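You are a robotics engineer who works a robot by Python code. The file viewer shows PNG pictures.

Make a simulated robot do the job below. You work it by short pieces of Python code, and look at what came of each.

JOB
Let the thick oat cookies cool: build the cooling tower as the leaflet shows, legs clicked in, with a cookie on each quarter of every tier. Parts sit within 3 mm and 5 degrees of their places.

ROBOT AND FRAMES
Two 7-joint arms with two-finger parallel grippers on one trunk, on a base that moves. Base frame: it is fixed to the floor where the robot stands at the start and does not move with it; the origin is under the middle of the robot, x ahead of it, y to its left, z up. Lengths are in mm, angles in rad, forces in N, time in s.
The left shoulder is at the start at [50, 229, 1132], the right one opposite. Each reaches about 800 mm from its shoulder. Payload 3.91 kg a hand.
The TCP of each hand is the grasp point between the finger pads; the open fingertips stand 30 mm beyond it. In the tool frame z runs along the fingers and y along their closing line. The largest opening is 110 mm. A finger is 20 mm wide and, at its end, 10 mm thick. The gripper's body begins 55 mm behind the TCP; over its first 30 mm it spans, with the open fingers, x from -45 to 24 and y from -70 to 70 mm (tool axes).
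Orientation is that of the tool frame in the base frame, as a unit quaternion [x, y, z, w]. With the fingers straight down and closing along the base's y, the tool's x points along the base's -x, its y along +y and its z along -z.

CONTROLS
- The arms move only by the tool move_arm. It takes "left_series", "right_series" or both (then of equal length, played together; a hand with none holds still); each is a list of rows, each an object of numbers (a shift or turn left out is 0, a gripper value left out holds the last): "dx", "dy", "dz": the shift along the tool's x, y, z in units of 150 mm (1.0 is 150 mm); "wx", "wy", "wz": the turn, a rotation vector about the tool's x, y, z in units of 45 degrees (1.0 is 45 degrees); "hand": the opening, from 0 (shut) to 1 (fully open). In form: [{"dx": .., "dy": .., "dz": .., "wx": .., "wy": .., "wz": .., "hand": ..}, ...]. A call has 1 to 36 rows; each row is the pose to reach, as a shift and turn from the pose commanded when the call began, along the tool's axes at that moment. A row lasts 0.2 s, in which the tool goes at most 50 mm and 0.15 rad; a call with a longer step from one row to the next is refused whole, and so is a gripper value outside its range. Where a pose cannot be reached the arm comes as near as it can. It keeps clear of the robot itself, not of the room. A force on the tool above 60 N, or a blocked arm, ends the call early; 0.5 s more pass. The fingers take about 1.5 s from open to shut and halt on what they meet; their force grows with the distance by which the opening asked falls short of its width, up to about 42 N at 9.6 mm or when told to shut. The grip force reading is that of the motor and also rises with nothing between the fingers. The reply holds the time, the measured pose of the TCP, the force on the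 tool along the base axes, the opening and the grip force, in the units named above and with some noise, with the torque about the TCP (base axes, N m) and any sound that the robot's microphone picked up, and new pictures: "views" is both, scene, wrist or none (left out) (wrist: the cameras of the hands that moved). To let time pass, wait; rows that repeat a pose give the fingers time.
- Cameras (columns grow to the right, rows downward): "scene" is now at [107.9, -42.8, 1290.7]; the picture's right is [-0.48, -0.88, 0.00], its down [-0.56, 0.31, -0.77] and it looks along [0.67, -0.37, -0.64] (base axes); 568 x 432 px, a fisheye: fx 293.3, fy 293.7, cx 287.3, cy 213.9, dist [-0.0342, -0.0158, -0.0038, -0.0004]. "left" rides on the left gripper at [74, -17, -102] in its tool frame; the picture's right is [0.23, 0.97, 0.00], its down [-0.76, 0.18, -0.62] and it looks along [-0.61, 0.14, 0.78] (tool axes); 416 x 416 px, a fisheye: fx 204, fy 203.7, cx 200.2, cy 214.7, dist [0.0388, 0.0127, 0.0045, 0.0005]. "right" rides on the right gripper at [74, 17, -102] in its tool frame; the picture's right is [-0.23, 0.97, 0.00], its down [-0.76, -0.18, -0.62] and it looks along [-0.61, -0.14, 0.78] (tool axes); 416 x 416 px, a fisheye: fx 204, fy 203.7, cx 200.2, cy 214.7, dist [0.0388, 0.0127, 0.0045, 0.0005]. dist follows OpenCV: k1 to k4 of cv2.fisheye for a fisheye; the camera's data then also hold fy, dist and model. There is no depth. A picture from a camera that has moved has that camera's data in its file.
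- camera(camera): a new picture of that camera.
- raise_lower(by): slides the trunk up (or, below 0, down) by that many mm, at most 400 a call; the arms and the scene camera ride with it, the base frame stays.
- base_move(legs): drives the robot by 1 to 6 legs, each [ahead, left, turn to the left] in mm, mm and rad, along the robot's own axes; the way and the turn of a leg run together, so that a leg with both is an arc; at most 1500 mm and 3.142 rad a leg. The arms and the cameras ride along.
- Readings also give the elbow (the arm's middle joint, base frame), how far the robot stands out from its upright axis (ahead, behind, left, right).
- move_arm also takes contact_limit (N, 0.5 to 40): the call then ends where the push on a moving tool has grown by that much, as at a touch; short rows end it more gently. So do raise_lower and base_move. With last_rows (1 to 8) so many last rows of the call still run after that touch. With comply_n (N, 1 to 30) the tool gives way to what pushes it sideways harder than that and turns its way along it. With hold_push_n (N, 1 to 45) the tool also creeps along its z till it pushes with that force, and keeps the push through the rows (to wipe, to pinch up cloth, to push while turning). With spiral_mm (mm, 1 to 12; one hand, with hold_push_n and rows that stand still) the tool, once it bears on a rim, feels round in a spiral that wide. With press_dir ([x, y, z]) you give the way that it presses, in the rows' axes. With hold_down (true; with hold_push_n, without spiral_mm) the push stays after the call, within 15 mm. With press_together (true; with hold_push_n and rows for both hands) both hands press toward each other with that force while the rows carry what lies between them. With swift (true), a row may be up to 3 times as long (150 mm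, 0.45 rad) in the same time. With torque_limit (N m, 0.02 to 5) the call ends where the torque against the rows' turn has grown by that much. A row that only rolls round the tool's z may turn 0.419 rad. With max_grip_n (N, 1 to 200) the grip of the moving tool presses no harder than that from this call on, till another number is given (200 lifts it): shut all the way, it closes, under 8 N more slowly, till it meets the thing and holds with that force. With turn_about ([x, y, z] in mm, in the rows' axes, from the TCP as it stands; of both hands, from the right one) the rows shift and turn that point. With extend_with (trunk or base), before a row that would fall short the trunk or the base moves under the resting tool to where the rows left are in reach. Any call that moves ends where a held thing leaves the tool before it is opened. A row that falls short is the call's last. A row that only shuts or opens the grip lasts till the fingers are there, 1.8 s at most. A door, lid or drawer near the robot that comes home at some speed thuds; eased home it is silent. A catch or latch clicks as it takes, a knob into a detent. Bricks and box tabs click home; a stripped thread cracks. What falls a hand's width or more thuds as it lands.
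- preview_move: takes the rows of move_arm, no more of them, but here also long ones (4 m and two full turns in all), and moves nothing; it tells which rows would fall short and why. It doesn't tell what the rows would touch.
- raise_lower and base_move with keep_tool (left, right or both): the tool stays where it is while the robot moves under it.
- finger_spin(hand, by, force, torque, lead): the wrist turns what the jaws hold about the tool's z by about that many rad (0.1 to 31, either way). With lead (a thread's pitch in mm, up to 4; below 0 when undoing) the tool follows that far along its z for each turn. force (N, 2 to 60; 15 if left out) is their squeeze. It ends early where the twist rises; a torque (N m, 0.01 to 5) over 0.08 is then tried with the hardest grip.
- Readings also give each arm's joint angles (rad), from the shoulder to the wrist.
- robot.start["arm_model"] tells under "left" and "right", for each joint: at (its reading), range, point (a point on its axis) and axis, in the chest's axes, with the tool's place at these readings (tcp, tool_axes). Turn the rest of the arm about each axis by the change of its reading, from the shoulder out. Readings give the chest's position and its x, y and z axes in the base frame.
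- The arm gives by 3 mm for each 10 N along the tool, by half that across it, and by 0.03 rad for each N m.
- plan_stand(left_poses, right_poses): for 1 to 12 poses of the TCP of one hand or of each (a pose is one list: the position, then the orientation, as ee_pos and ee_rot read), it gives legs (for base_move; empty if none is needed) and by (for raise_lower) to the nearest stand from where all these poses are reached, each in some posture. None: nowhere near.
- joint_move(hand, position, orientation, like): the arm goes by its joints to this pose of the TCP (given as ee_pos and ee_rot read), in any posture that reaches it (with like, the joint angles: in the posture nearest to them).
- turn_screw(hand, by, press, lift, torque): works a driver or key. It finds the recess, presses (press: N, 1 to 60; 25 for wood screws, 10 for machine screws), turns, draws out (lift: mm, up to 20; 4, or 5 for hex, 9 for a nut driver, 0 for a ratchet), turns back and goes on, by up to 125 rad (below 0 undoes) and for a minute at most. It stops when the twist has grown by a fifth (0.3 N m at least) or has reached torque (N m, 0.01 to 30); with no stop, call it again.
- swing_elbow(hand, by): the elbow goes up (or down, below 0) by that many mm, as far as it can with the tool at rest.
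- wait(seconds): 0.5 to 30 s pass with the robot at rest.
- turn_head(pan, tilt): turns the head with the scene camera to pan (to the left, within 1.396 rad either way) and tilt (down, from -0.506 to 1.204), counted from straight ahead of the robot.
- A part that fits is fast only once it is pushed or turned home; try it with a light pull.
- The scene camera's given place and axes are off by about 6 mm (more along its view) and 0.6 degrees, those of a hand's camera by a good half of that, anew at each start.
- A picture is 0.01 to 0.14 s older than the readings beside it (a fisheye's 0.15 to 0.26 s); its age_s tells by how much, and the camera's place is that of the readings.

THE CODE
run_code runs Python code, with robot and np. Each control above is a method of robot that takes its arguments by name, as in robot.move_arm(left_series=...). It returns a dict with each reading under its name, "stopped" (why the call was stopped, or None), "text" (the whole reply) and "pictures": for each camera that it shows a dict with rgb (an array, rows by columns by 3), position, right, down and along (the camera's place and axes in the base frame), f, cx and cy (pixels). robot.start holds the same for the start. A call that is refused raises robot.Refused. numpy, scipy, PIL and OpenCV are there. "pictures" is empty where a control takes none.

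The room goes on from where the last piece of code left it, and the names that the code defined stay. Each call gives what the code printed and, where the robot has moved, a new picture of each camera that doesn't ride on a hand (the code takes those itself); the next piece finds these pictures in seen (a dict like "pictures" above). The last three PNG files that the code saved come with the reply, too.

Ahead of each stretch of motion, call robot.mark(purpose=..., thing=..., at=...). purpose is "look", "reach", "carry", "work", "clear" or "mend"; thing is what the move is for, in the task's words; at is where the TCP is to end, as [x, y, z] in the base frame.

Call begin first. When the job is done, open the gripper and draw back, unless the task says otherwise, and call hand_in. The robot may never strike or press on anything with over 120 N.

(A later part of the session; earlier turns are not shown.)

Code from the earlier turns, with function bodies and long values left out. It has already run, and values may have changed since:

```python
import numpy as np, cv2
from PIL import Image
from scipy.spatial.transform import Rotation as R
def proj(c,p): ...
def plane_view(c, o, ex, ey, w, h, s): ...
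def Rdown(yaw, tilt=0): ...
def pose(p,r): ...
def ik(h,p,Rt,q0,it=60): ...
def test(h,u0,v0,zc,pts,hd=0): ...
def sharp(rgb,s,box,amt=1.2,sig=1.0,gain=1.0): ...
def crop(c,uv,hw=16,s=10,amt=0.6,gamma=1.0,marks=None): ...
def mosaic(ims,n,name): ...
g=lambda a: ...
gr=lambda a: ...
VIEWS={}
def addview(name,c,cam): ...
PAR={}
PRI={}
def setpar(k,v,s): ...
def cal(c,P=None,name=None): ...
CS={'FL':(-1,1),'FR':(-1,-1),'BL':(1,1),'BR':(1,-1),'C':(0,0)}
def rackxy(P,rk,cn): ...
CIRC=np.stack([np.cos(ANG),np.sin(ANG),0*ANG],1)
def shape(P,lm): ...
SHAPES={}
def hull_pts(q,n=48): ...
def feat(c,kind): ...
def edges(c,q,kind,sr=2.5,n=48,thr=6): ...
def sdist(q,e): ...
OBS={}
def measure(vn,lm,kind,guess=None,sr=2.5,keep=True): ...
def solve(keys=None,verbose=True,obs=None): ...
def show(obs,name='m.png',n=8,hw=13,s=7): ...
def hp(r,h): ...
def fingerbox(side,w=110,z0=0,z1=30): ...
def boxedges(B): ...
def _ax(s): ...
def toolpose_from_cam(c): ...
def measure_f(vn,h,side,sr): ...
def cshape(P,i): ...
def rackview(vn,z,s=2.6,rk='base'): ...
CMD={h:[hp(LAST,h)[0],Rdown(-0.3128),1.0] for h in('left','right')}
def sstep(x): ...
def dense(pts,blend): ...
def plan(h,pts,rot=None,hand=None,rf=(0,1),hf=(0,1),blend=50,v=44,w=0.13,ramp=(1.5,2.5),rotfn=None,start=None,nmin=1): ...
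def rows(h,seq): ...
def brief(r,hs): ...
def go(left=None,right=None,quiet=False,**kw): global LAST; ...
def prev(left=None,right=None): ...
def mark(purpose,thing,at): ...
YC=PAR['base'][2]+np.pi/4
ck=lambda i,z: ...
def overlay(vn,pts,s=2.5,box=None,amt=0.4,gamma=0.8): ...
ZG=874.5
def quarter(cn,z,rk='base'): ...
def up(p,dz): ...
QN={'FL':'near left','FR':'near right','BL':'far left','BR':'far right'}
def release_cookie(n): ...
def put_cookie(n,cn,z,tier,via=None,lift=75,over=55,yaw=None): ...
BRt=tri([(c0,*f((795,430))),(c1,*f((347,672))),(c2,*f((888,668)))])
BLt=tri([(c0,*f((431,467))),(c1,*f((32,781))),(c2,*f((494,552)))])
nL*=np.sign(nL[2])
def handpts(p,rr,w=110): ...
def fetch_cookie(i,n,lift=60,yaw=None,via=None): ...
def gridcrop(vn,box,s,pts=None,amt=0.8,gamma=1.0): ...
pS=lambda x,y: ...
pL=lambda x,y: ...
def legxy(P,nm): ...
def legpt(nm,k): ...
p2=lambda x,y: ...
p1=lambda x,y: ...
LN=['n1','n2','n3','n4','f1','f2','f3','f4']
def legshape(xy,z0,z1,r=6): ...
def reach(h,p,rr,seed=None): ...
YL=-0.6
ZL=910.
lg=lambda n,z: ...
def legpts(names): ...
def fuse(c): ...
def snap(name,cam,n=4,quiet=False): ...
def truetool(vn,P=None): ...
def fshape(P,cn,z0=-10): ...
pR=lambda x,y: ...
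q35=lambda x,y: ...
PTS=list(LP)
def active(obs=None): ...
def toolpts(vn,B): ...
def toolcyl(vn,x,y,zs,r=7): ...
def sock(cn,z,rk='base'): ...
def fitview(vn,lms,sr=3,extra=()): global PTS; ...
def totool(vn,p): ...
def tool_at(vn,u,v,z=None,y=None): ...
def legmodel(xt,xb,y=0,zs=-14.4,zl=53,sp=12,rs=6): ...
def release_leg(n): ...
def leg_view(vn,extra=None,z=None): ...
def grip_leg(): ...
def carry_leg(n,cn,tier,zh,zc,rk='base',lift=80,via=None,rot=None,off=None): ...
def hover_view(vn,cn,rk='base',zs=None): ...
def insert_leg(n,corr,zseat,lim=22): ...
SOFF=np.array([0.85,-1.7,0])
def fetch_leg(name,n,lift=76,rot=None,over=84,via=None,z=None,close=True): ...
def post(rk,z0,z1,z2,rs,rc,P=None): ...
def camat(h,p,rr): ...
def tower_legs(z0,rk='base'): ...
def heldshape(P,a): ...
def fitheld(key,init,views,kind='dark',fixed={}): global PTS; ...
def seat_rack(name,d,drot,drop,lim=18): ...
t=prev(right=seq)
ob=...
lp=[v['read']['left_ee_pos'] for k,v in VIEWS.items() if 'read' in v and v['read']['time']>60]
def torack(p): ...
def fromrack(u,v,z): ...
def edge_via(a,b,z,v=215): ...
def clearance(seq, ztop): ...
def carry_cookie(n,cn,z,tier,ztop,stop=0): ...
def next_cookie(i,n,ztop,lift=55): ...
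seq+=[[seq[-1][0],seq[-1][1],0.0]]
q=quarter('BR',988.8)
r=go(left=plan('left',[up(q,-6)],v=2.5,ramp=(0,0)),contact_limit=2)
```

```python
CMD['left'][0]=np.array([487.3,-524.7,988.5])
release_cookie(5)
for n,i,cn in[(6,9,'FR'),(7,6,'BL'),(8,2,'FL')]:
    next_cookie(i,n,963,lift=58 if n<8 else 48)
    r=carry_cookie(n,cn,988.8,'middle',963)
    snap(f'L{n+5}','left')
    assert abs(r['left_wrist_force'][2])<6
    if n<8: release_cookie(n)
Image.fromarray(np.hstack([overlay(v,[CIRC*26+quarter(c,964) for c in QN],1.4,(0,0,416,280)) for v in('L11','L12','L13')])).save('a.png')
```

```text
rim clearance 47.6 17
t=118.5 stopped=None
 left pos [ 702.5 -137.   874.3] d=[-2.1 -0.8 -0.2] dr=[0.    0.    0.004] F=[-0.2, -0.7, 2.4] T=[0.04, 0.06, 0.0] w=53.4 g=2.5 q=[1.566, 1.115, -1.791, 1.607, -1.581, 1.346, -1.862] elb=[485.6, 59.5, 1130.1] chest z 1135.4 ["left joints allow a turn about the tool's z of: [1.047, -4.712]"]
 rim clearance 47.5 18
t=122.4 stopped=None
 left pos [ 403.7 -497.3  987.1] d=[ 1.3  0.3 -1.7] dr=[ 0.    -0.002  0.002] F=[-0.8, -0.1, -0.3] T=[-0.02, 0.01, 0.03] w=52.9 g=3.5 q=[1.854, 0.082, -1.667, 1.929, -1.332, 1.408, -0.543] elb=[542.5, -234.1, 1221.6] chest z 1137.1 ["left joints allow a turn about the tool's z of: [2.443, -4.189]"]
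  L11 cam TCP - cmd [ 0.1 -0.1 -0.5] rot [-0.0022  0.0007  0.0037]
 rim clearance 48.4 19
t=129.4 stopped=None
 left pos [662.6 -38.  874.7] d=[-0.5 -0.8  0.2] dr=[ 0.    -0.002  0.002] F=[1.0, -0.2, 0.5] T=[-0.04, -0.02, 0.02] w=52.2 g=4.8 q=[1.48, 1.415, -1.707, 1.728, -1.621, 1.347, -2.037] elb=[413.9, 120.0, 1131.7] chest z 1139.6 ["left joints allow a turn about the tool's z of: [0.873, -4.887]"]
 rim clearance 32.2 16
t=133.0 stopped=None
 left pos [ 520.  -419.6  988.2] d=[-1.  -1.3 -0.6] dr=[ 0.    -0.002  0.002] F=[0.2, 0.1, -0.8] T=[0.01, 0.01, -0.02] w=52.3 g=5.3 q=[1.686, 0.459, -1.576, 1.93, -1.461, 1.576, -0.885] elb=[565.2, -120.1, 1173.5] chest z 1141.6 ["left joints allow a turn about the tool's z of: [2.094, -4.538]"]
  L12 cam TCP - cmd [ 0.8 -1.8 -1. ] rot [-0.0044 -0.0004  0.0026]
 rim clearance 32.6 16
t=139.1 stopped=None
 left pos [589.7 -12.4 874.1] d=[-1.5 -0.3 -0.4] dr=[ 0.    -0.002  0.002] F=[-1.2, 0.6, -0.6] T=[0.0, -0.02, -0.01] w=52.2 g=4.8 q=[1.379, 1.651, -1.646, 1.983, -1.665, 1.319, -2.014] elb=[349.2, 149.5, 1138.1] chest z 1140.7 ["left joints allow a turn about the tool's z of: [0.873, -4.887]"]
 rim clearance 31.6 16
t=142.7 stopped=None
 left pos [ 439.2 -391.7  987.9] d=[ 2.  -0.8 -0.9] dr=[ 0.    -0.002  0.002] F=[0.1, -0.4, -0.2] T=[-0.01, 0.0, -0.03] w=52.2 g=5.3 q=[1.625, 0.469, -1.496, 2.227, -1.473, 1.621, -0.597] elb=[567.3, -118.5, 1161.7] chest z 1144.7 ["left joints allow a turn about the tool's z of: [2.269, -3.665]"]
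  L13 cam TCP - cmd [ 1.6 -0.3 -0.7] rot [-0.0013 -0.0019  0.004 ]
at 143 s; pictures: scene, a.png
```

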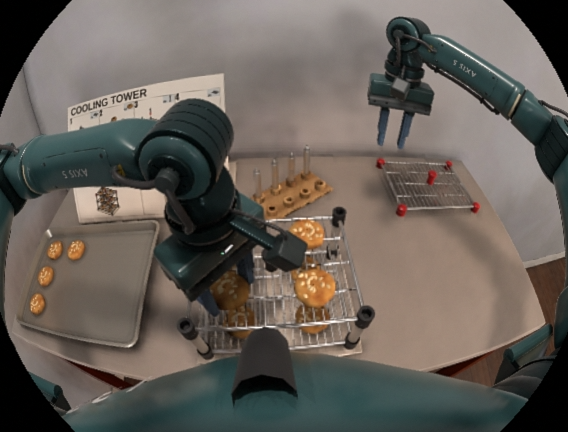

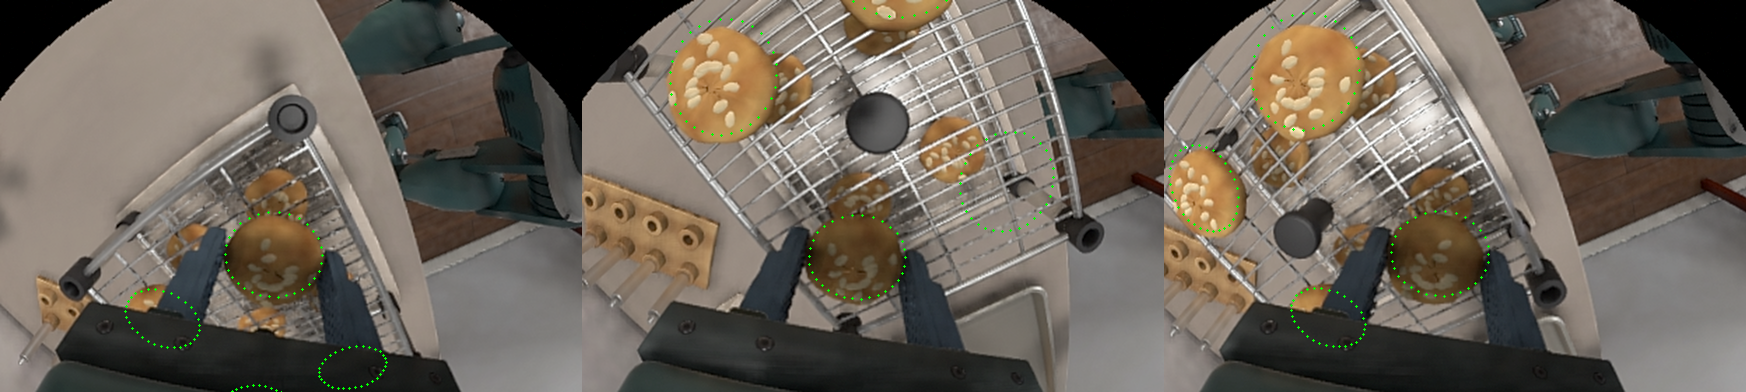

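```python
# leaflet 'from above' panel, rectified from the right hand camera's earlier picture
ex=(BRt[0]-BLt[0]); ex/=np.linalg.norm(ex); ey=np.cross(ex,nL); ey*=-np.sign(ey[2])
o=BRt[0]-190*ex-125*ey
ims=[plane_view(cal(VIEWS[v],name=v),o,ex,ey,150,125,5) for v in('R2','R19')]
Image.fromarray(np.hstack(ims)).save('a.png')
# placed cookies
PAR['cs']=np.array([2.,9.,16.,0.72]); PRI['cs']=PAR['cs'].copy()
def pcshape(P,key):
    x,y,r_=P[key]; z=ZW[key[2]]; z0,z1,z2,k=P['cs']
    return np.vstack([CIRC*r_*0.97+[x,y,z+z0],CIRC*r_+[x,y,z+z1],CIRC*r_*k+[x,y,z+z2]])
ZW={'1':862.,'2':954.9}; SHAPES['pc']=pcshape
def fit_cookies(spec):
    global PTS
    keep=PTS; PTS=[]; ob=[]
    for key,vs in spec.items():
        setpar(key,[*quarter(key[3:],0)[:2],27],[5,5,2])
        for it in range(2):
            o_=[(v,('pc',key)) for v in vs if measure(v,('pc',key),'cookie',sr=5 if it==0 else 2.5) is not None]
            solve([key],verbose=False,obs=o_)
        ob+=o_; print(key,'rack coords',torack(PAR[key]).round(1),'r',PAR[key][2].round(1))
    PTS=keep; return ob
for v,l in[('L10',['FR','BR','FL']),('L11',['FR','BR']),('L12',['FL']),('L13',['FL'])]: fitview(v,[('held',('hm3',c)) for c in l])
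ob=fit_cookies({'pc1FL':['S5','R5'],'pc1FR':['S5','L8','R5'],'pc1BL':['S5','R5'],'pc1BR':['S5','L7','R2','R5'],'pc2BR':['L10','L12','L13'],'pc2FR':['L11','L13'],'pc2BL':['L12'],'pc2FL':['L13']})
ims=[]
for vn,lm in ob:
    q=proj(cal(VIEWS[vn],name=vn),shape(PAR,lm)); im=crop(VIEWS[vn],q.mean(0),50,2,0.3,0.8,hull_pts(q,30)[0]); cv2.putText(im,vn+lm[1],(2,195),0,0.45,(255,255,0),1); ims.append(im)
mosaic(ims,6,'m.png')
for o_ in ob: OBS.pop(o_)
```

```text
L10 v [-8.0790e-01 -9.6550e-01  1.0467e+00  6.0000e-04 -6.0000e-04 -5.0000e-04] [0.61, 0.12, 0.23]
L11 v [ 1.5170e-01  5.1040e-01 -2.2661e+00 -1.0000e-04 -1.0000e-04 -9.0000e-04] [0.17, 0.14]
L12 v [ 2.692e-01  2.504e-01 -3.630e-01 -0.000e+00  3.000e-04  1.000e-04] [0.08]
L13 v [ 6.800e-02 -1.780e-01 -3.858e-01  1.000e-04  1.000e-04 -0.000e+00] [0.11]
pc1FL rack coords [-41.5  56.1] r 27.5
pc1FR rack coords [-43.6 -55.6] r 27.5
pc1BL rack coords [44.7 57.8] r 27.4
pc1BR rack coords [ 46.5 -53.8] r 27.8
pc2BR rack coords [ 47.4 -53.6] r 27.5
pc2FR rack coords [-42.2 -52.5] r 27.4
pc2BL rack coords [45.8 57. ] r 27.4
pc2FL rack coords [-38.8  57.9] r 27.6
at 143 s; pictures: a.png, m.png
```

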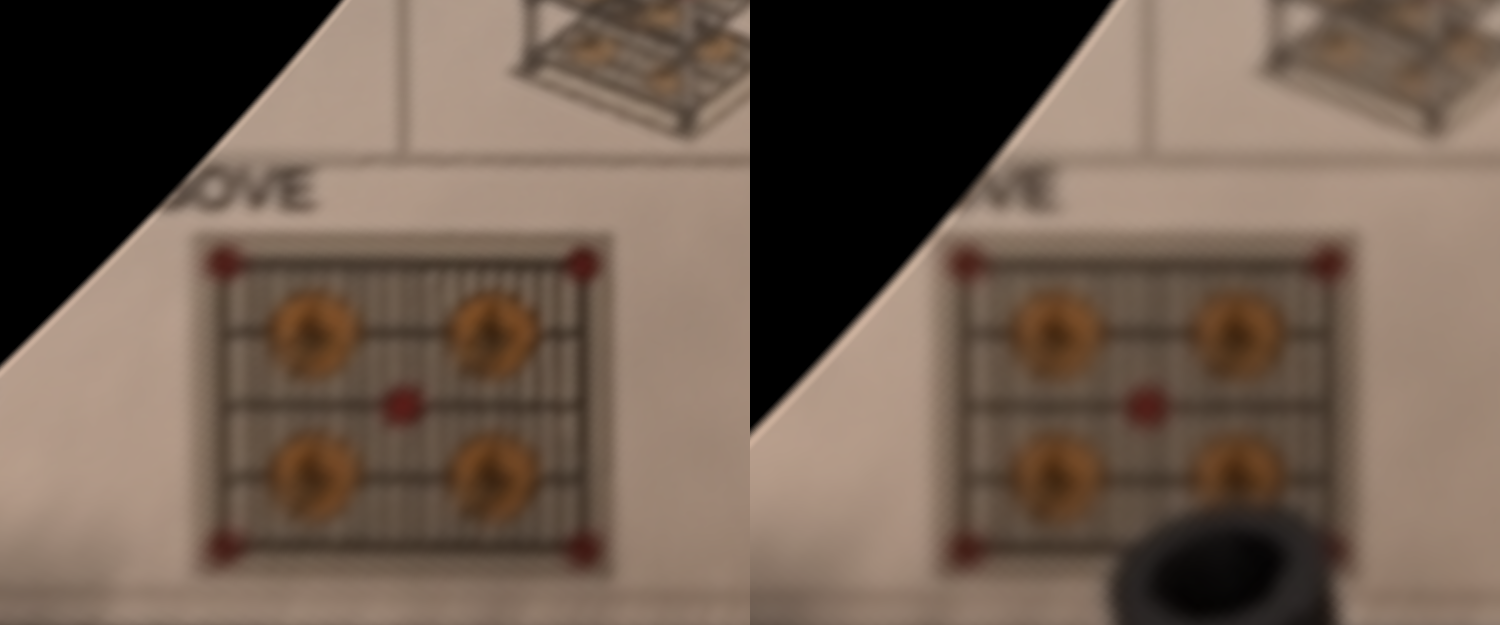

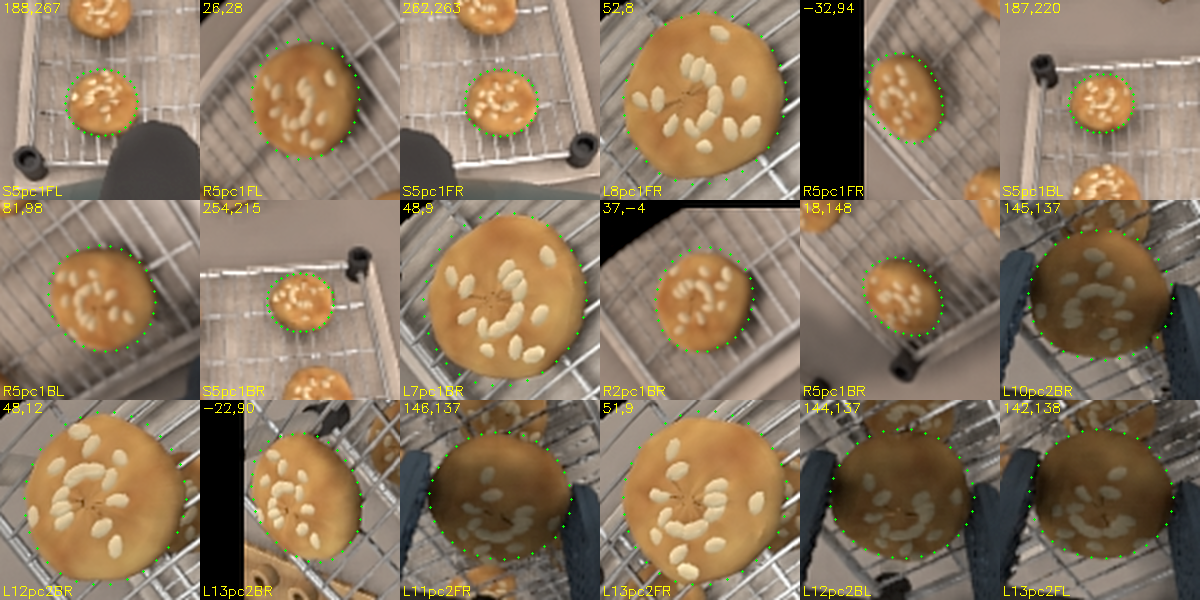

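```python
setpar('cs',[3,8,15,0.72],[3,4,4,0.15]); setpar('ebc',[0.5,0.5,0.5],1.0)
spec={'pc1FL':['S5','S17','R5','R9','R12'],'pc1FR':['S5','S17','L8','R5','R12','L6'],'pc1BL':['S5','S17','R5','L7'],'pc1BR':['S5','S17','L7','L8','R2','R5','R15','L5'],'pc2BR':['L10','L12','L13'],'pc2FR':['L11','L13'],'pc2BL':['L12'],'pc2FL':['L13']}
ims=[]
for key,vs in spec.items():
    for vn in vs:
        if vn[0]=='S': continue
        cc=cal(VIEWS[vn],name=vn); p_=np.array([*PAR[key][:2],ZW[key[2]]+16]); uv=proj(cc,p_)
        if not(20<uv[0]<396 and 10<uv[1]<235): continue
        im=crop(VIEWS[vn],uv,20,6,0.8,0.7,uv); cv2.putText(im,vn+key,(2,235),0,0.45,(255,255,0),1); ims.append(im)
mosaic(ims,6,'m.png')
```

```text
at 143 s; pictures: m.png
```

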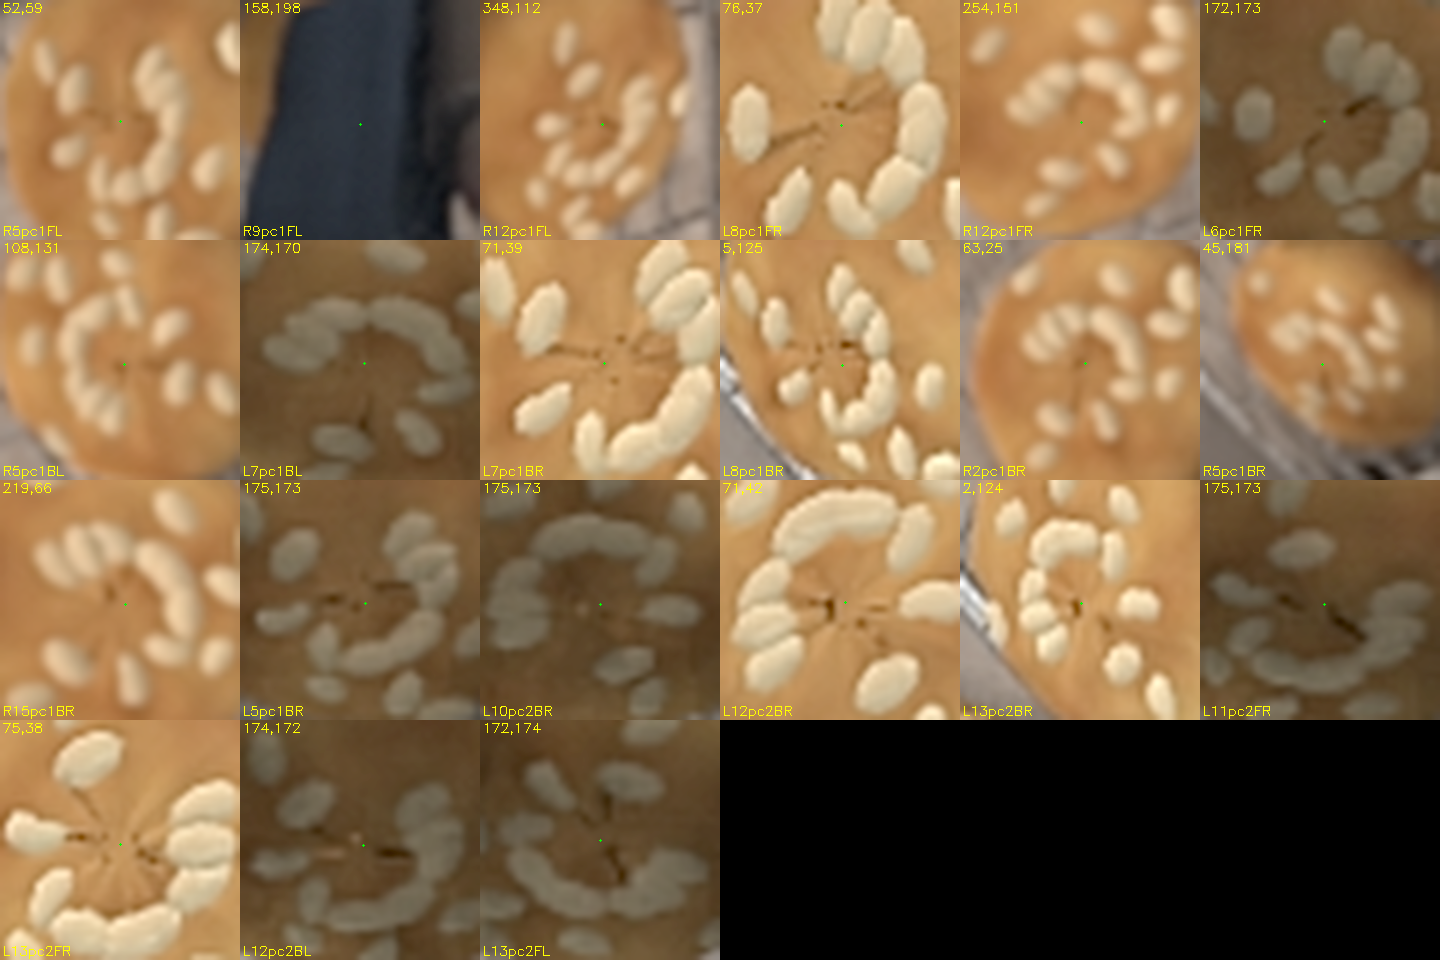

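```python
PAR['cs']=np.array([2.,9.,16.,0.72]); PRI['cs']=PAR['cs'].copy(); PAR.pop('ebc')
def rackvec(d):
    t=PAR['base'][2]; return np.array([d[0]*np.cos(t)-d[1]*np.sin(t),d[0]*np.sin(t)+d[1]*np.cos(t),0])
def cookie_err(key): return torack(PAR[key])-np.array(CS[key[3:]])*[44.1,56.1]
def shift_cookie(n,err):
    p0=CMD['left'][0].copy(); p1=p0-rackvec(err); rr=CMD['left'][1]
    mark('mend',f'cookie {n} to the middle of its quarter',p1)
    return go(left=[[up(0.7*p0+0.3*p1,1.5),rr,0.],[up(0.1*p0+0.9*p1,1.2),rr,0.],[p1,rr,0.]],quiet=True)
def regrip(n,key):
    tg=np.array([*PAR[key][:2],988.8])+[-1.2,0.3,0]; mark('mend',f'cookie {n} to the middle of its quarter',tg)
    seq=plan('left',[up(CMD['left'][0],42),up(tg,42),tg],blend=16,v=32,ramp=(2.5,3.5)); print(np.round([s[0] for s in seq]).tolist())
    seq+=[[seq[-1][0],seq[-1][1],0.0]]
    t=prev(left=seq); assert t.startswith('every row'),t
    r=go(left=seq,max_grip_n=4); assert not r['stopped'] and 46<r['left_width']<58
shift_cookie(8,cookie_err('pc2FL')*0.95)
snap('L14','left'); fitview('L14',[('held',('hm3','FL'))]); fit_cookies({'pc2FL':['L14']}); print(cookie_err('pc2FL').round(1))
release_cookie(8)
regrip(6,'pc2FR')
snap('L15','left'); fitview('L15',[('held',('hm3',c)) for c in('FR','BR')]); ob=fit_cookies({'pc2FR':['L15']}); print(cookie_err('pc2FR').round(1))
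Image.fromarray(overlay('L15',[pcshape(PAR,'pc2FR')]+[heldshape(PAR,('hm3',c)) for c in QN],3,(0,0,416,280),gamma=0.7)).save('a.png')
```

```text
L14 cam TCP - cmd [ 2.1 -0.1 -0.2] rot [-0.0003 -0.0019  0.0014]
L14 v [-4.548e-01 -7.700e-02  1.642e-01  1.000e-04 -2.000e-04 -0.000e+00] [0.11]
pc2FL rack coords [-43.6  55.8] r 27.5
[ 0.5 -0.3]
[[432.0, -391.0, 995.0], [432.0, -391.0, 1013.0], [428.0, -407.0, 1031.0], [420.0, -435.0, 1031.0], [412.0, -464.0, 1031.0], [405.0, -491.0, 1026.0], [404.0, -494.0, 1006.0], [404.0, -494.0, 993.0], [404.0, -494.0, 989.0]]
t=147.6 stopped=None
 left pos [ 405.1 -496.5  989.2] d=[ 1.1 -2.1  0.4] dr=[-0.002 -0.     0.004] F=[0.1, 0.1, 0.0] T=[0.01, 0.01, 0.01] w=53.0 g=4.7 q=[1.688, 0.091, -1.527, 1.929, -1.445, 1.581, -0.517] elb=[553.2, -234.0, 1172.6] chest z 1135.8 ["left joints allow a turn about the tool's z of: [2.443, -4.189]"]
  L15 cam TCP - cmd [ 1.4 -1.7  0.4] rot [-0.0008 -0.0023  0.0019]
L15 v [-1.7670e-01 -2.5279e+00  8.9480e-01  1.2000e-03  1.4000e-03 -1.0000e-04] [0.18, 0.12]
pc2FR rack coords [-42.7 -54.3] r 26.9
[1.4 1.8]
at 148 s; pictures: scene, a.png
```

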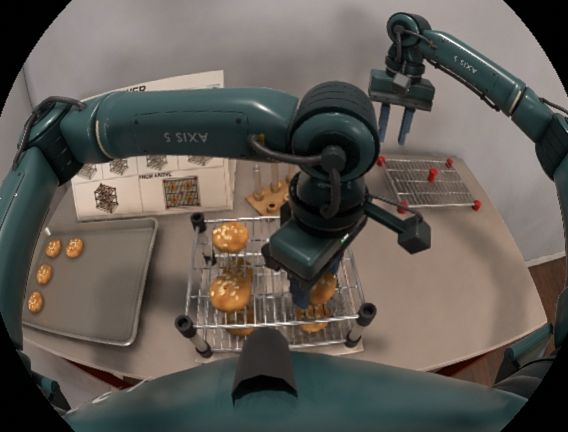

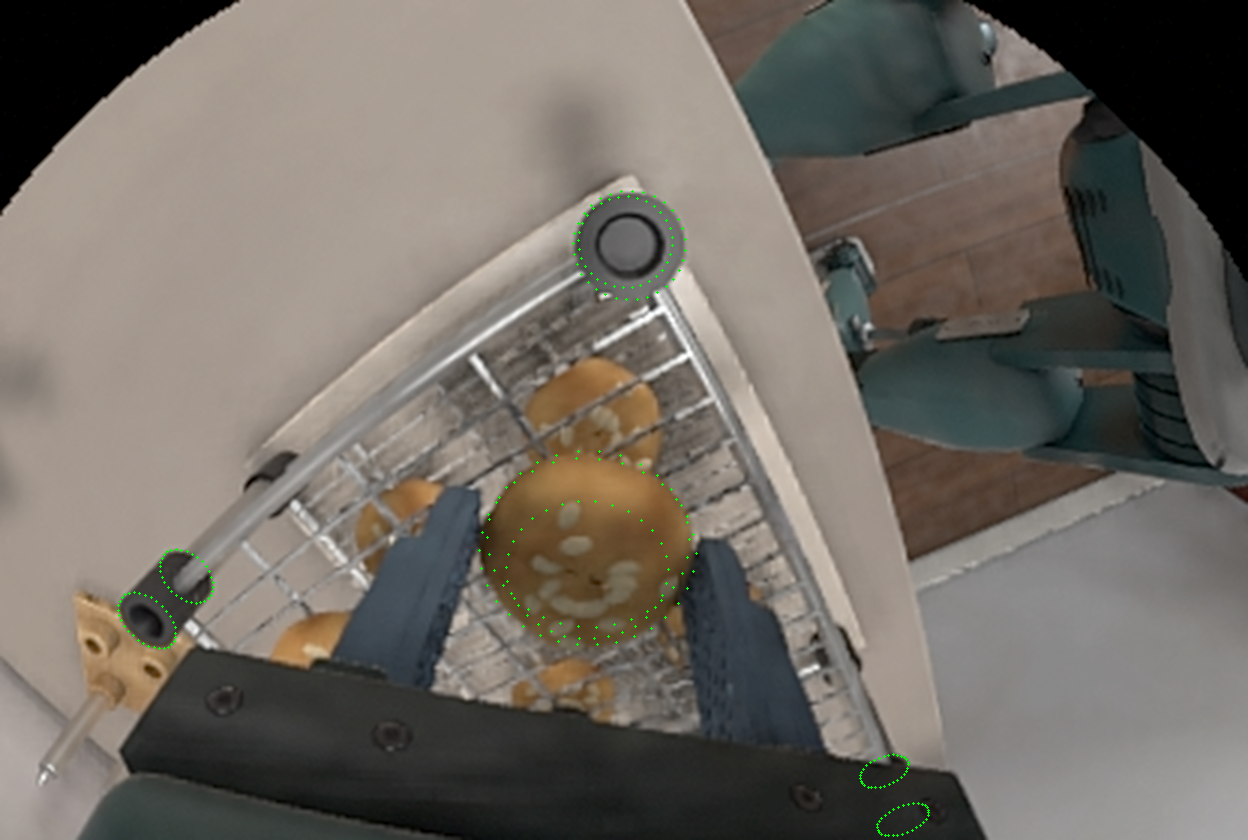

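```python
shift_cookie(6,[1.5,2.3])
snap('L16','left'); fitview('L16',[('held',('hm3',c)) for c in('FR','BR')]); ob=fit_cookies({'pc2FR':['L16']}); print(cookie_err('pc2FR').round(1))
release_cookie(6)
regrip(5,'pc2BR')
snap('L17','left'); fitview('L17',[('held',('hm3',c)) for c in('FR','BR','FL')]); ob=fit_cookies({'pc2BR':['L17'],'pc2FR':['L17']}); print(cookie_err('pc2BR').round(1),cookie_err('pc2FR').round(1))
Image.fromarray(overlay('L17',[pcshape(PAR,'pc2BR'),pcshape(PAR,'pc2FR')]+[heldshape(PAR,('hm3',c)) for c in QN],3,(0,0,416,280),gamma=0.7)).save('a.png')
```

```text
L16 cam TCP - cmd [ 0.7 -1.  -0.4] rot [-0.0002 -0.0015  0.001 ]
L16 v [-8.357e-01 -2.235e-01  4.753e-01  2.000e-04  8.000e-04 -9.000e-04] [0.16, 0.11]
pc2FR rack coords [-42.8 -54.5] r 27.0
[1.3 1.6]
[[402.0, -496.0, 994.0], [402.0, -496.0, 1011.0], [413.0, -500.0, 1030.0], [439.0, -508.0, 1031.0], [465.0, -516.0, 1031.0], [487.0, -523.0, 1024.0], [489.0, -523.0, 1004.0], [489.0, -523.0, 993.0], [489.0, -523.0, 989.0]]
t=152.5 stopped=None
 left pos [ 488.7 -525.1  988.1] d=[-0.2 -1.8 -0.7] dr=[ 0.    -0.002  0.002] F=[-0.3, -0.4, -0.6] T=[-0.01, -0.01, 0.0] w=52.8 g=3.1 q=[1.662, 0.105, -1.536, 1.648, -1.478, 1.609, -0.813] elb=[555.7, -229.2, 1163.2] chest z 1135.8 ["left joints allow a turn about the tool's z of: [2.094, -3.84]"]
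  L17 cam TCP - cmd [ 0.4 -0.4 -0.4] rot [-0.0014 -0.0016  0.0028]
L17 v [-4.918e-01 -8.203e-01  8.302e-01 -1.000e-04 -0.000e+00  6.000e-04] [0.17, 0.15, 0.2]
pc2BR rack coords [ 47.3 -54.6] r 26.8
pc2FR rack coords [-43.3 -55.1] r 27.0
[3.2 1.5] [0.8 1. ]
at 153 s; pictures: scene, a.png
```

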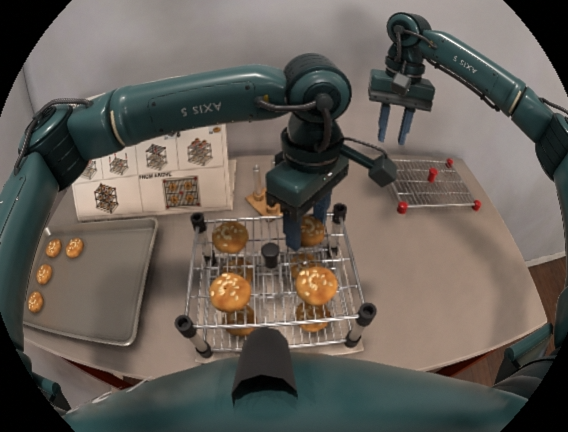

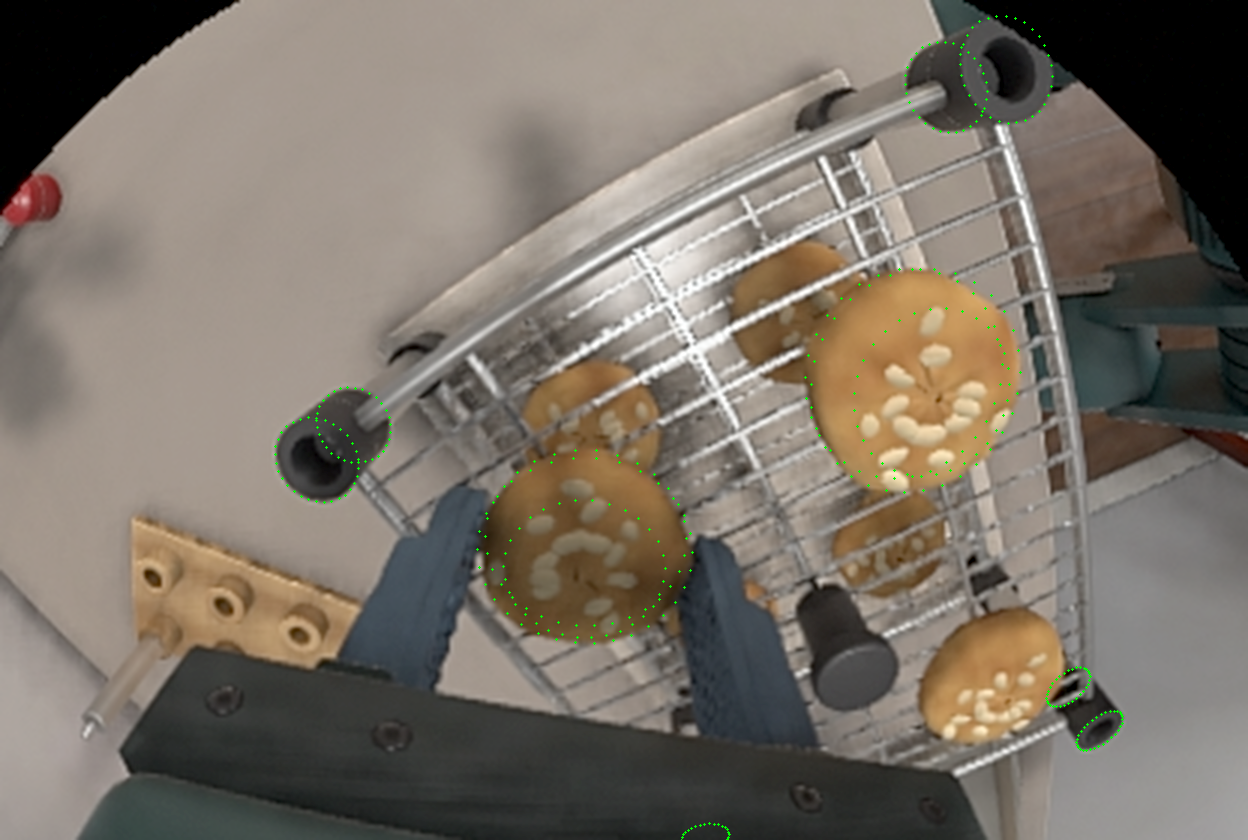

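```python
shift_cookie(5,[3.3,1.9])
release_cookie(5)
snap('L18','left'); fitview('L18',[('held',('hm3',c)) for c in('FR','BR','FL')]); ob=fit_cookies({'pc2BR':['L18'],'pc2FR':['L18'],'pc2FL':['L18']}); print([cookie_err(k).round(1) for k in('pc2BR','pc2FR','pc2FL')])
pk=ck(10,975); mark('clear','cookie 5',pk); p0=CMD['left'][0]
seq=plan('left',[up(p0,58),edge_via(pk,p0,p0[2]+58),pk],blend=[25,60],ramp=(2.5,3)); t=prev(left=seq); assert t.startswith('every row'),t
r=go(left=seq)
snap('L19','left'); snap('S21','scene',10)
ob=fitheld('hm3',PAR['hm3'],{'S21':['FL','FR','BR','BL']},fixed={'S21':[('base','FL'),('base','FR'),('red','FL'),('red','BL'),('red','FR')]})
fit_cookies({k:['S21'] for k in('pc2BR','pc2FR','pc2FL','pc2BL')}); print([cookie_err(k).round(1) for k in('pc2BR','pc2FR','pc2FL','pc2BL')])
for o_ in [o for o in OBS if o[1][0]=='pc']: OBS.pop(o_)
Image.fromarray(overlay('S21',legpts(LN[4:]),5,(150,130,420,380),gamma=0.8)).save('b.png')
```

```text
L18 cam TCP - cmd [1.3 0.  0.3] rot [-0.    -0.002 -0.   ]
L18 v [-7.979e-01 -8.638e-01  6.648e-01  2.000e-04  5.000e-04 -1.400e-03] [0.24, 0.13, 0.22]
pc2BR rack coords [ 44.9 -55.7] r 26.7
pc2FR rack coords [-43.3 -55.2] r 26.9
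pc2FL rack coords [-44.7  54.9] r 28.1
[array([0.8, 0.4]), array([0.8, 0.9]), array([-0.6, -1.2])]
t=157.7 stopped=None
 left pos [728.3 -62.4 974.1] d=[-1.4 -1.3 -0.9] dr=[0.    0.    0.002] F=[-0.3, -0.1, -0.1] T=[0.01, 0.01, 0.0] w=67.4 g=0.0 q=[1.504, 1.21, -1.422, 1.466, -1.604, 1.653, -2.105] elb=[464.1, 81.4, 1135.7] chest z 1143.6 ["left joints allow a turn about the tool's z of: [0.873, -5.061]"]
  L19 cam TCP - cmd [ 0.   0.7 -2.7] rot [-0.0009  0.0004  0.0014]
hm3 [ 4.613504e+02 -4.579649e+02  9.369823e+02 -3.190000e-01  2.300000e-03
 -3.100000e-03] [0.1, 0.11, 0.16, 0.23, 0.14, 0.13, 0.15, 0.19, 0.12] {'S21': array([-0.1, -0. ,  0.2])}
 base [ 4.616903e+02 -4.579150e+02 -3.155000e-01] offsets {'FL': [0.1, 0.1, 937.1], 'FR': [-0.6, 0.4, 936.4], 'BL': [-0.1, -0.5, 937.5], 'BR': [-0.8, -0.2, 936.8]}
pc2BR rack coords [ 44.7 -55.1] r 27.7
pc2FR rack coords [-43.5 -54.7] r 27.4
pc2FL rack coords [-45.6  54.1] r 27.6
pc2BL rack coords [46.3 56.5] r 27.5
[array([0.6, 1. ]), array([0.6, 1.4]), array([-1.5, -2. ]), array([2.2, 0.4])]
at 158 s; pictures: scene, b.png
```

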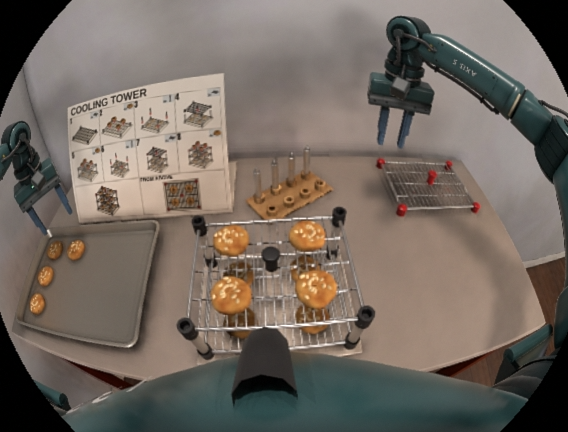

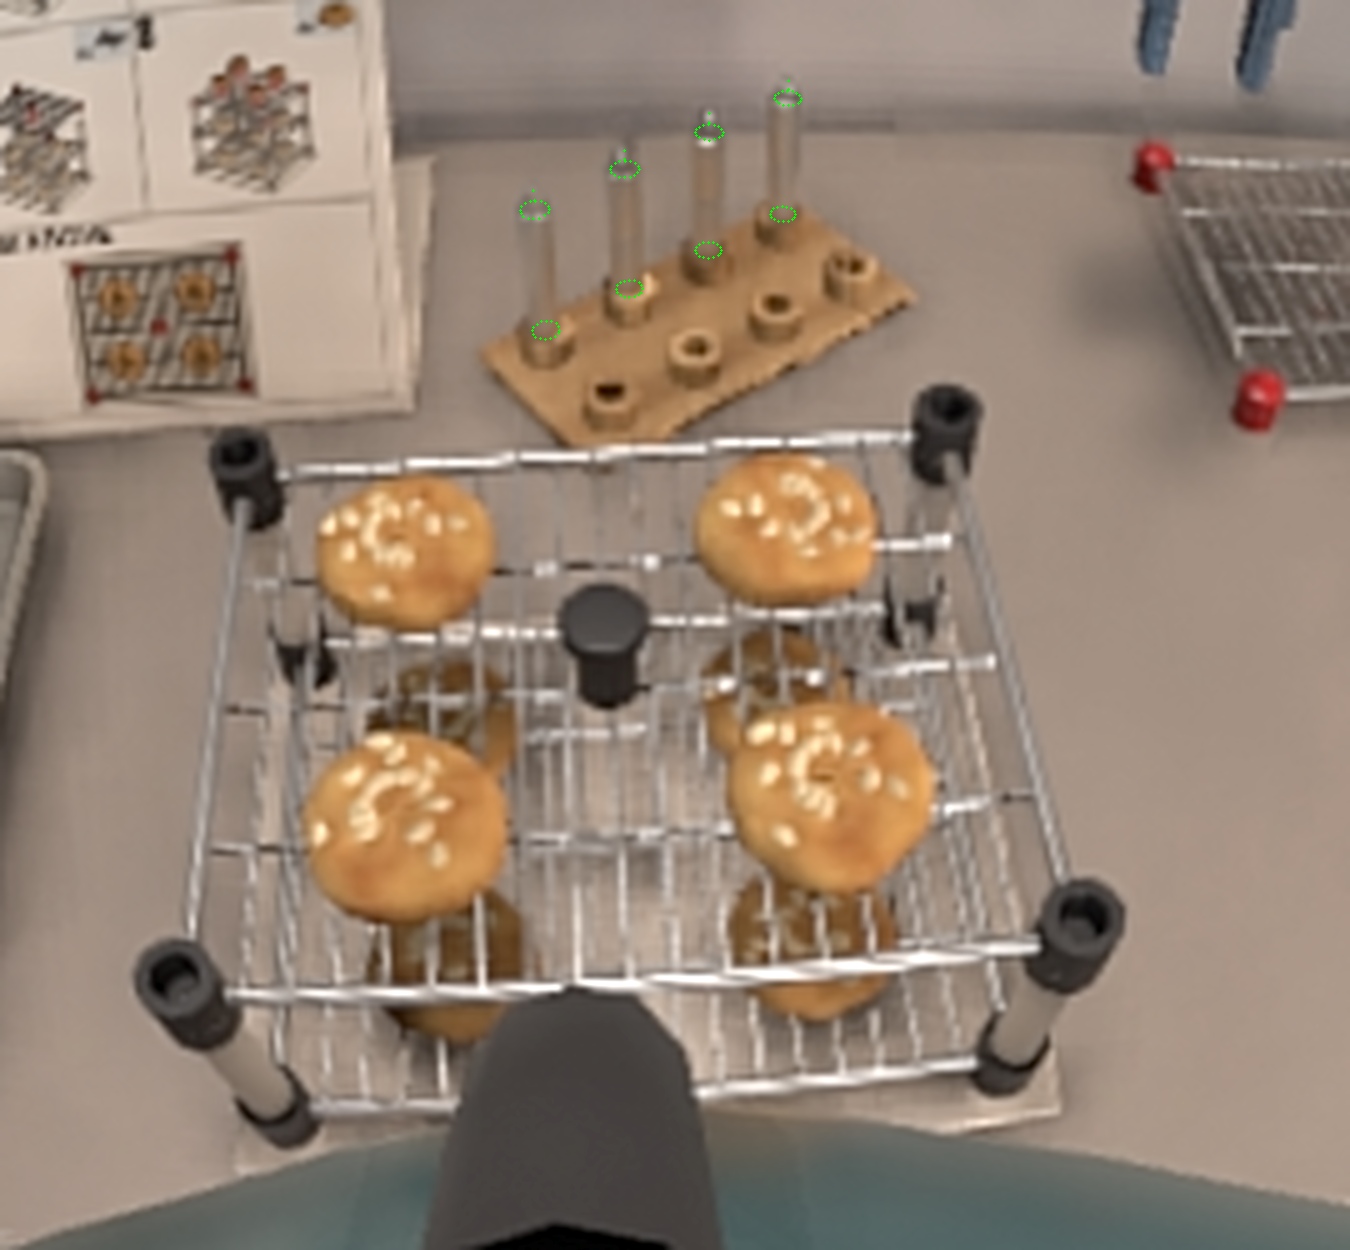

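```python
setpar('t2',PAR['hm3'][[0,1,3]],0.1); SHAPES['t2']=lambda P,cn:heldshape(P,('hm3',cn)); ZS2=963.1; ZSEAT2=1014.6
def levelframe(vn):
    p,rr=truetool(vn); ya=rr.apply([0,1,0]); ya[2]=0; ya/=np.linalg.norm(ya); xa=np.array([-ya[1],ya[0],0])
    return p,np.array([xa,ya,[0,0,-1.]])
def levelcyl(vn,x,y,zr):
    p,M=levelframe(vn); return np.vstack([(CIRC*r_+[x,y,z])@M+p for z,r_ in zr])
for vn,x,v in[('R5',-1.15,159.3),('R9',-0.05,158),('R12',1.15,156.3),('R15',2.3,155)]:
    print(vn,v,[round(float(proj(cal(VIEWS[vn],name=vn),levelcyl(vn,x,-0.4,[(63,r_)]))[:,1].min()),1) for r_ in(5,5.5,6)])
def hover2(vn,cn,rs=5.5):
    fitview(vn,[('t2',cn)]); p,M=levelframe(vn); s=M@(sock(cn,ZS2,'t2')-p); cc=cal(VIEWS[vn],name=vn)
    print(' socket in level tool frame',s.round(1),' spigot arc v for x=-2,0,2:',[round(float(proj(cc,levelcyl(vn,x,-0.4,[(63,rs)]))[:,1].min()),1) for x in(-2,0,2)])
    v0=int(proj(cc,levelcyl(vn,0,0,[(63,rs)]))[:,1].min()); box=(175,v0-28,230,v0+87)
    a=gridcrop(vn,box,9,gamma=0.55); b=gridcrop(vn,box,9,[levelcyl(vn,0,-0.6,[(63,rs),(-14.4,7)]),shape(PAR,('t2',cn))],gamma=0.55)
    return np.hstack([a,b]),s
def far_via(a,b,z,u=165):
    ra,rb=torack(a),torack(b); k=(u-rb[0])/(ra[0]-rb[0]); return fromrack(*(rb+k*(ra-rb)),z)
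def carry_leg2(n,cn,zc=1076):
    s=sock(cn,ZSEAT2+28,'t2')+SOFF; p0=CMD['right'][0]
    mark('carry',f'leg {n} to the {QN[cn]} socket of the middle tier',up(s,-28))
    seq=plan('right',[up(p0,62),far_via(p0,s,zc),np.array([s[0],s[1],zc]),s],blend=[28,50,24],ramp=(3,5))
    print(np.round([x[0] for x in seq]).astype(int).tolist())
    t=prev(right=seq); assert t.startswith('every row'),t
    r=go(right=seq); assert not r['stopped']
LOFF=np.array([0.3,-0.6,0]); SOFF=np.array([0.3,-1.2,0])
tg=lg('f1',ZL)+LOFF; mark('reach','leg 5 in the holder',tg)
seq=plan('right',[up(tg,88),tg],Rdown(YL),28/110,blend=24,ramp=(2,5)); print(np.round([x[0] for x in seq]).astype(int).tolist())
t=prev(right=seq); assert t.startswith('every row'),t
r=go(right=seq)
snap('R21','right',6); Image.fromarray(leg_view('R21')).save('a.png')
```

```text
R5 159.3 [159.9, 159.4, 158.8]
R9 158 [158.6, 158.1, 157.6]
R12 156.3 [157.3, 156.8, 156.3]
R15 155 [156.2, 155.7, 155.1]
[[595, -741, 1038], [608, -715, 1034], [626, -679, 1027], [644, -644, 1021], [662, -608, 1014], [680, -573, 1008], [698, -537, 1001], [707, -519, 975], [707, -519, 946], [707, -519, 926], [707, -519, 914], [707, -519, 910]]
t=160.3 stopped=None
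 right pos [ 706.4 -519.3  908.9] d=[-1.   0.1 -1.1] dr=[0.001 0.002 0.003] F=[0.7, 0.7, 0.1] T=[0.01, -0.01, 0.02] w=28.6 g=0.1 q=[1.491, -0.138, -1.58, 0.576, -1.613, 1.508, -2.142] elb=[424.0, -617.6, 1119.6] chest z 1143.5 ["right joints allow a turn about the tool's z of: [5.061, -0.873]"]
  R21 cam TCP - cmd [-1.6  0.1 -1.1] rot [0.0011 0.0069 0.0031]
at 160 s; pictures: scene, a.png
```

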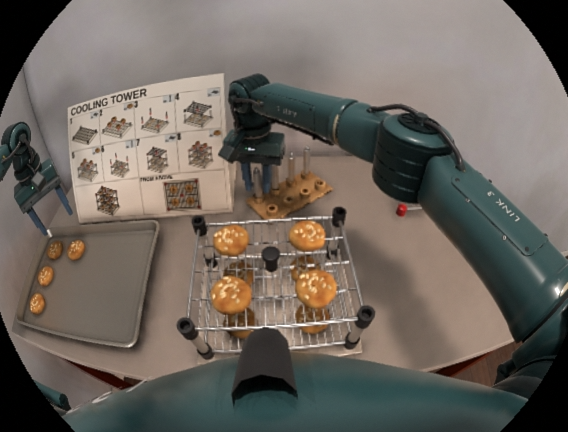

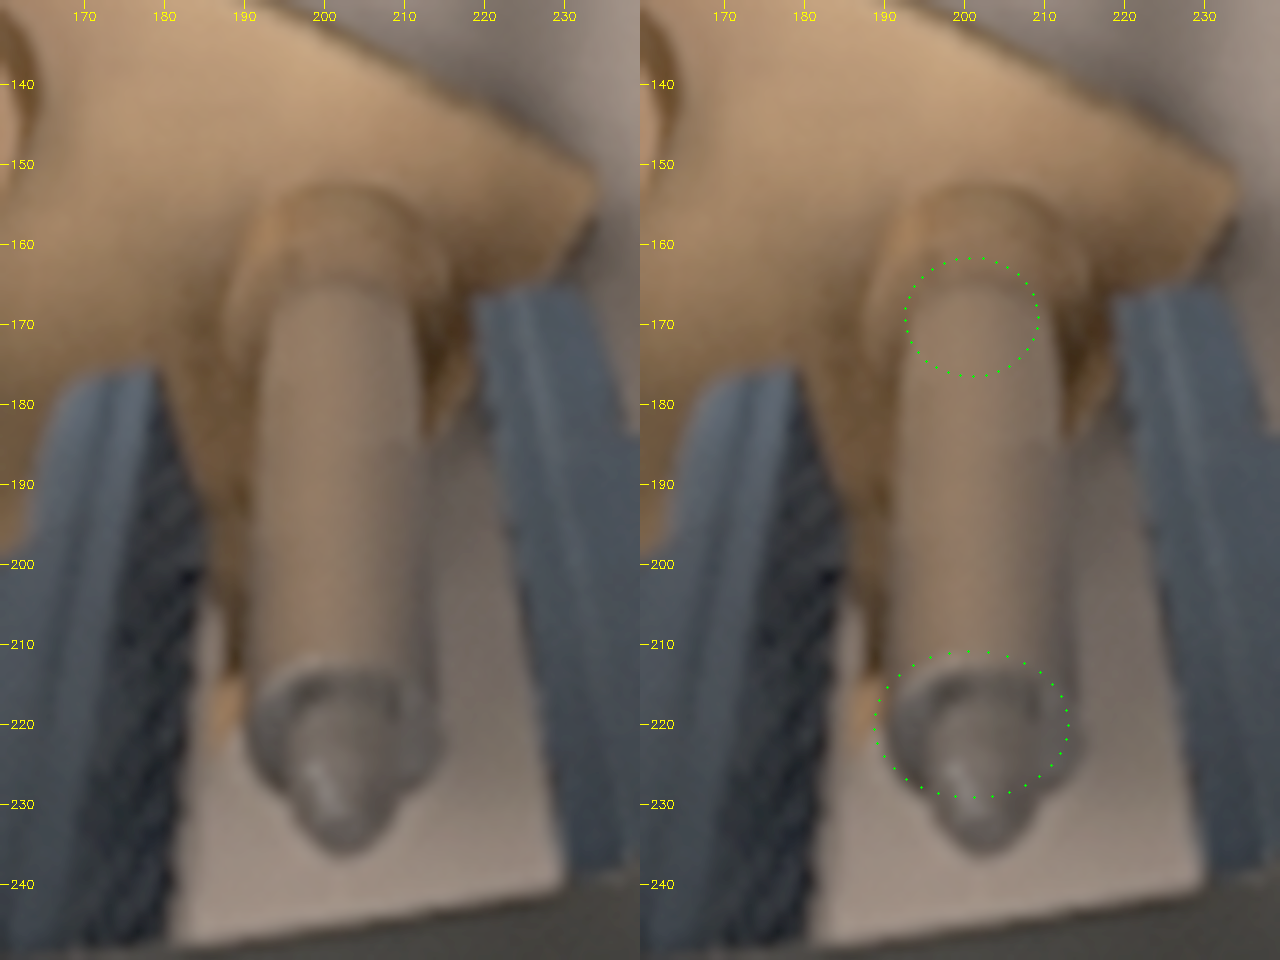

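```python
p=CMD['right'][0]+CMD['right'][1].apply([-0.8,1.0,0])
r=go(right=[[p,CMD['right'][1],24/110],[p,CMD['right'][1],0.0]]); assert 12<r['right_width']<15.5
carry_leg2(5,'FR')
snap('R22','right',6); snap('S22','scene',4)
im,s=hover2('R22','FR'); Image.fromarray(im).save('a.png')
```

```text
t=161.0 stopped=None
 right pos [ 707.5 -519.3  909.4] d=[-1.1 -0.3 -0.6] dr=[0.001 0.002 0.003] F=[-0.7, 0.3, 0.3] T=[-0.05, 0.01, 0.02] w=13.8 g=41.7 q=[1.491, -0.148, -1.58, 0.557, -1.613, 1.508, -2.15] elb=[425.5, -615.4, 1119.8] chest z 1143.5 ["right joints allow a turn about the tool's z of: [5.061, -0.873]"]
[[709, -519, 917], [709, -519, 937], [704, -519, 971], [680, -521, 1004], [652, -522, 1034], [622, -524, 1060], [584, -526, 1074], [543, -528, 1076], [502, -530, 1076], [461, -532, 1076], [421, -534, 1076], [384, -536, 1076], [355, -537, 1074], [343, -538, 1059], [343, -538, 1047], [343, -538, 1043]]
t=164.5 stopped=None
 right pos [ 341.9 -538.3 1043.3] d=[-0.9 -0.2  0.7] dr=[0.001 0.002 0.003] F=[0.1, -0.1, -0.9] T=[0.0, -0.01, 0.01] w=13.8 g=42.1 q=[1.799, 0.693, -1.384, 2.436, -1.199, 1.648, -1.08] elb=[290.3, -833.8, 1201.8] chest z 1142.9 ["right joints allow a turn about the tool's z of: [4.887, -1.92]"]
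  R22 cam TCP - cmd [-1.6 -0.4  0.1] rot [0.0012 0.0045 0.0011]
R22 v [ 3.907e-01 -1.925e-01 -3.106e-01  2.000e-04  3.000e-04  1.000e-04] [0.13]
 socket in level tool frame [-0.2  1.3 80. ]  spigot arc v for x=-2,0,2: [160.2, 158.2, 156.1]
at 165 s; pictures: scene, a.png
```

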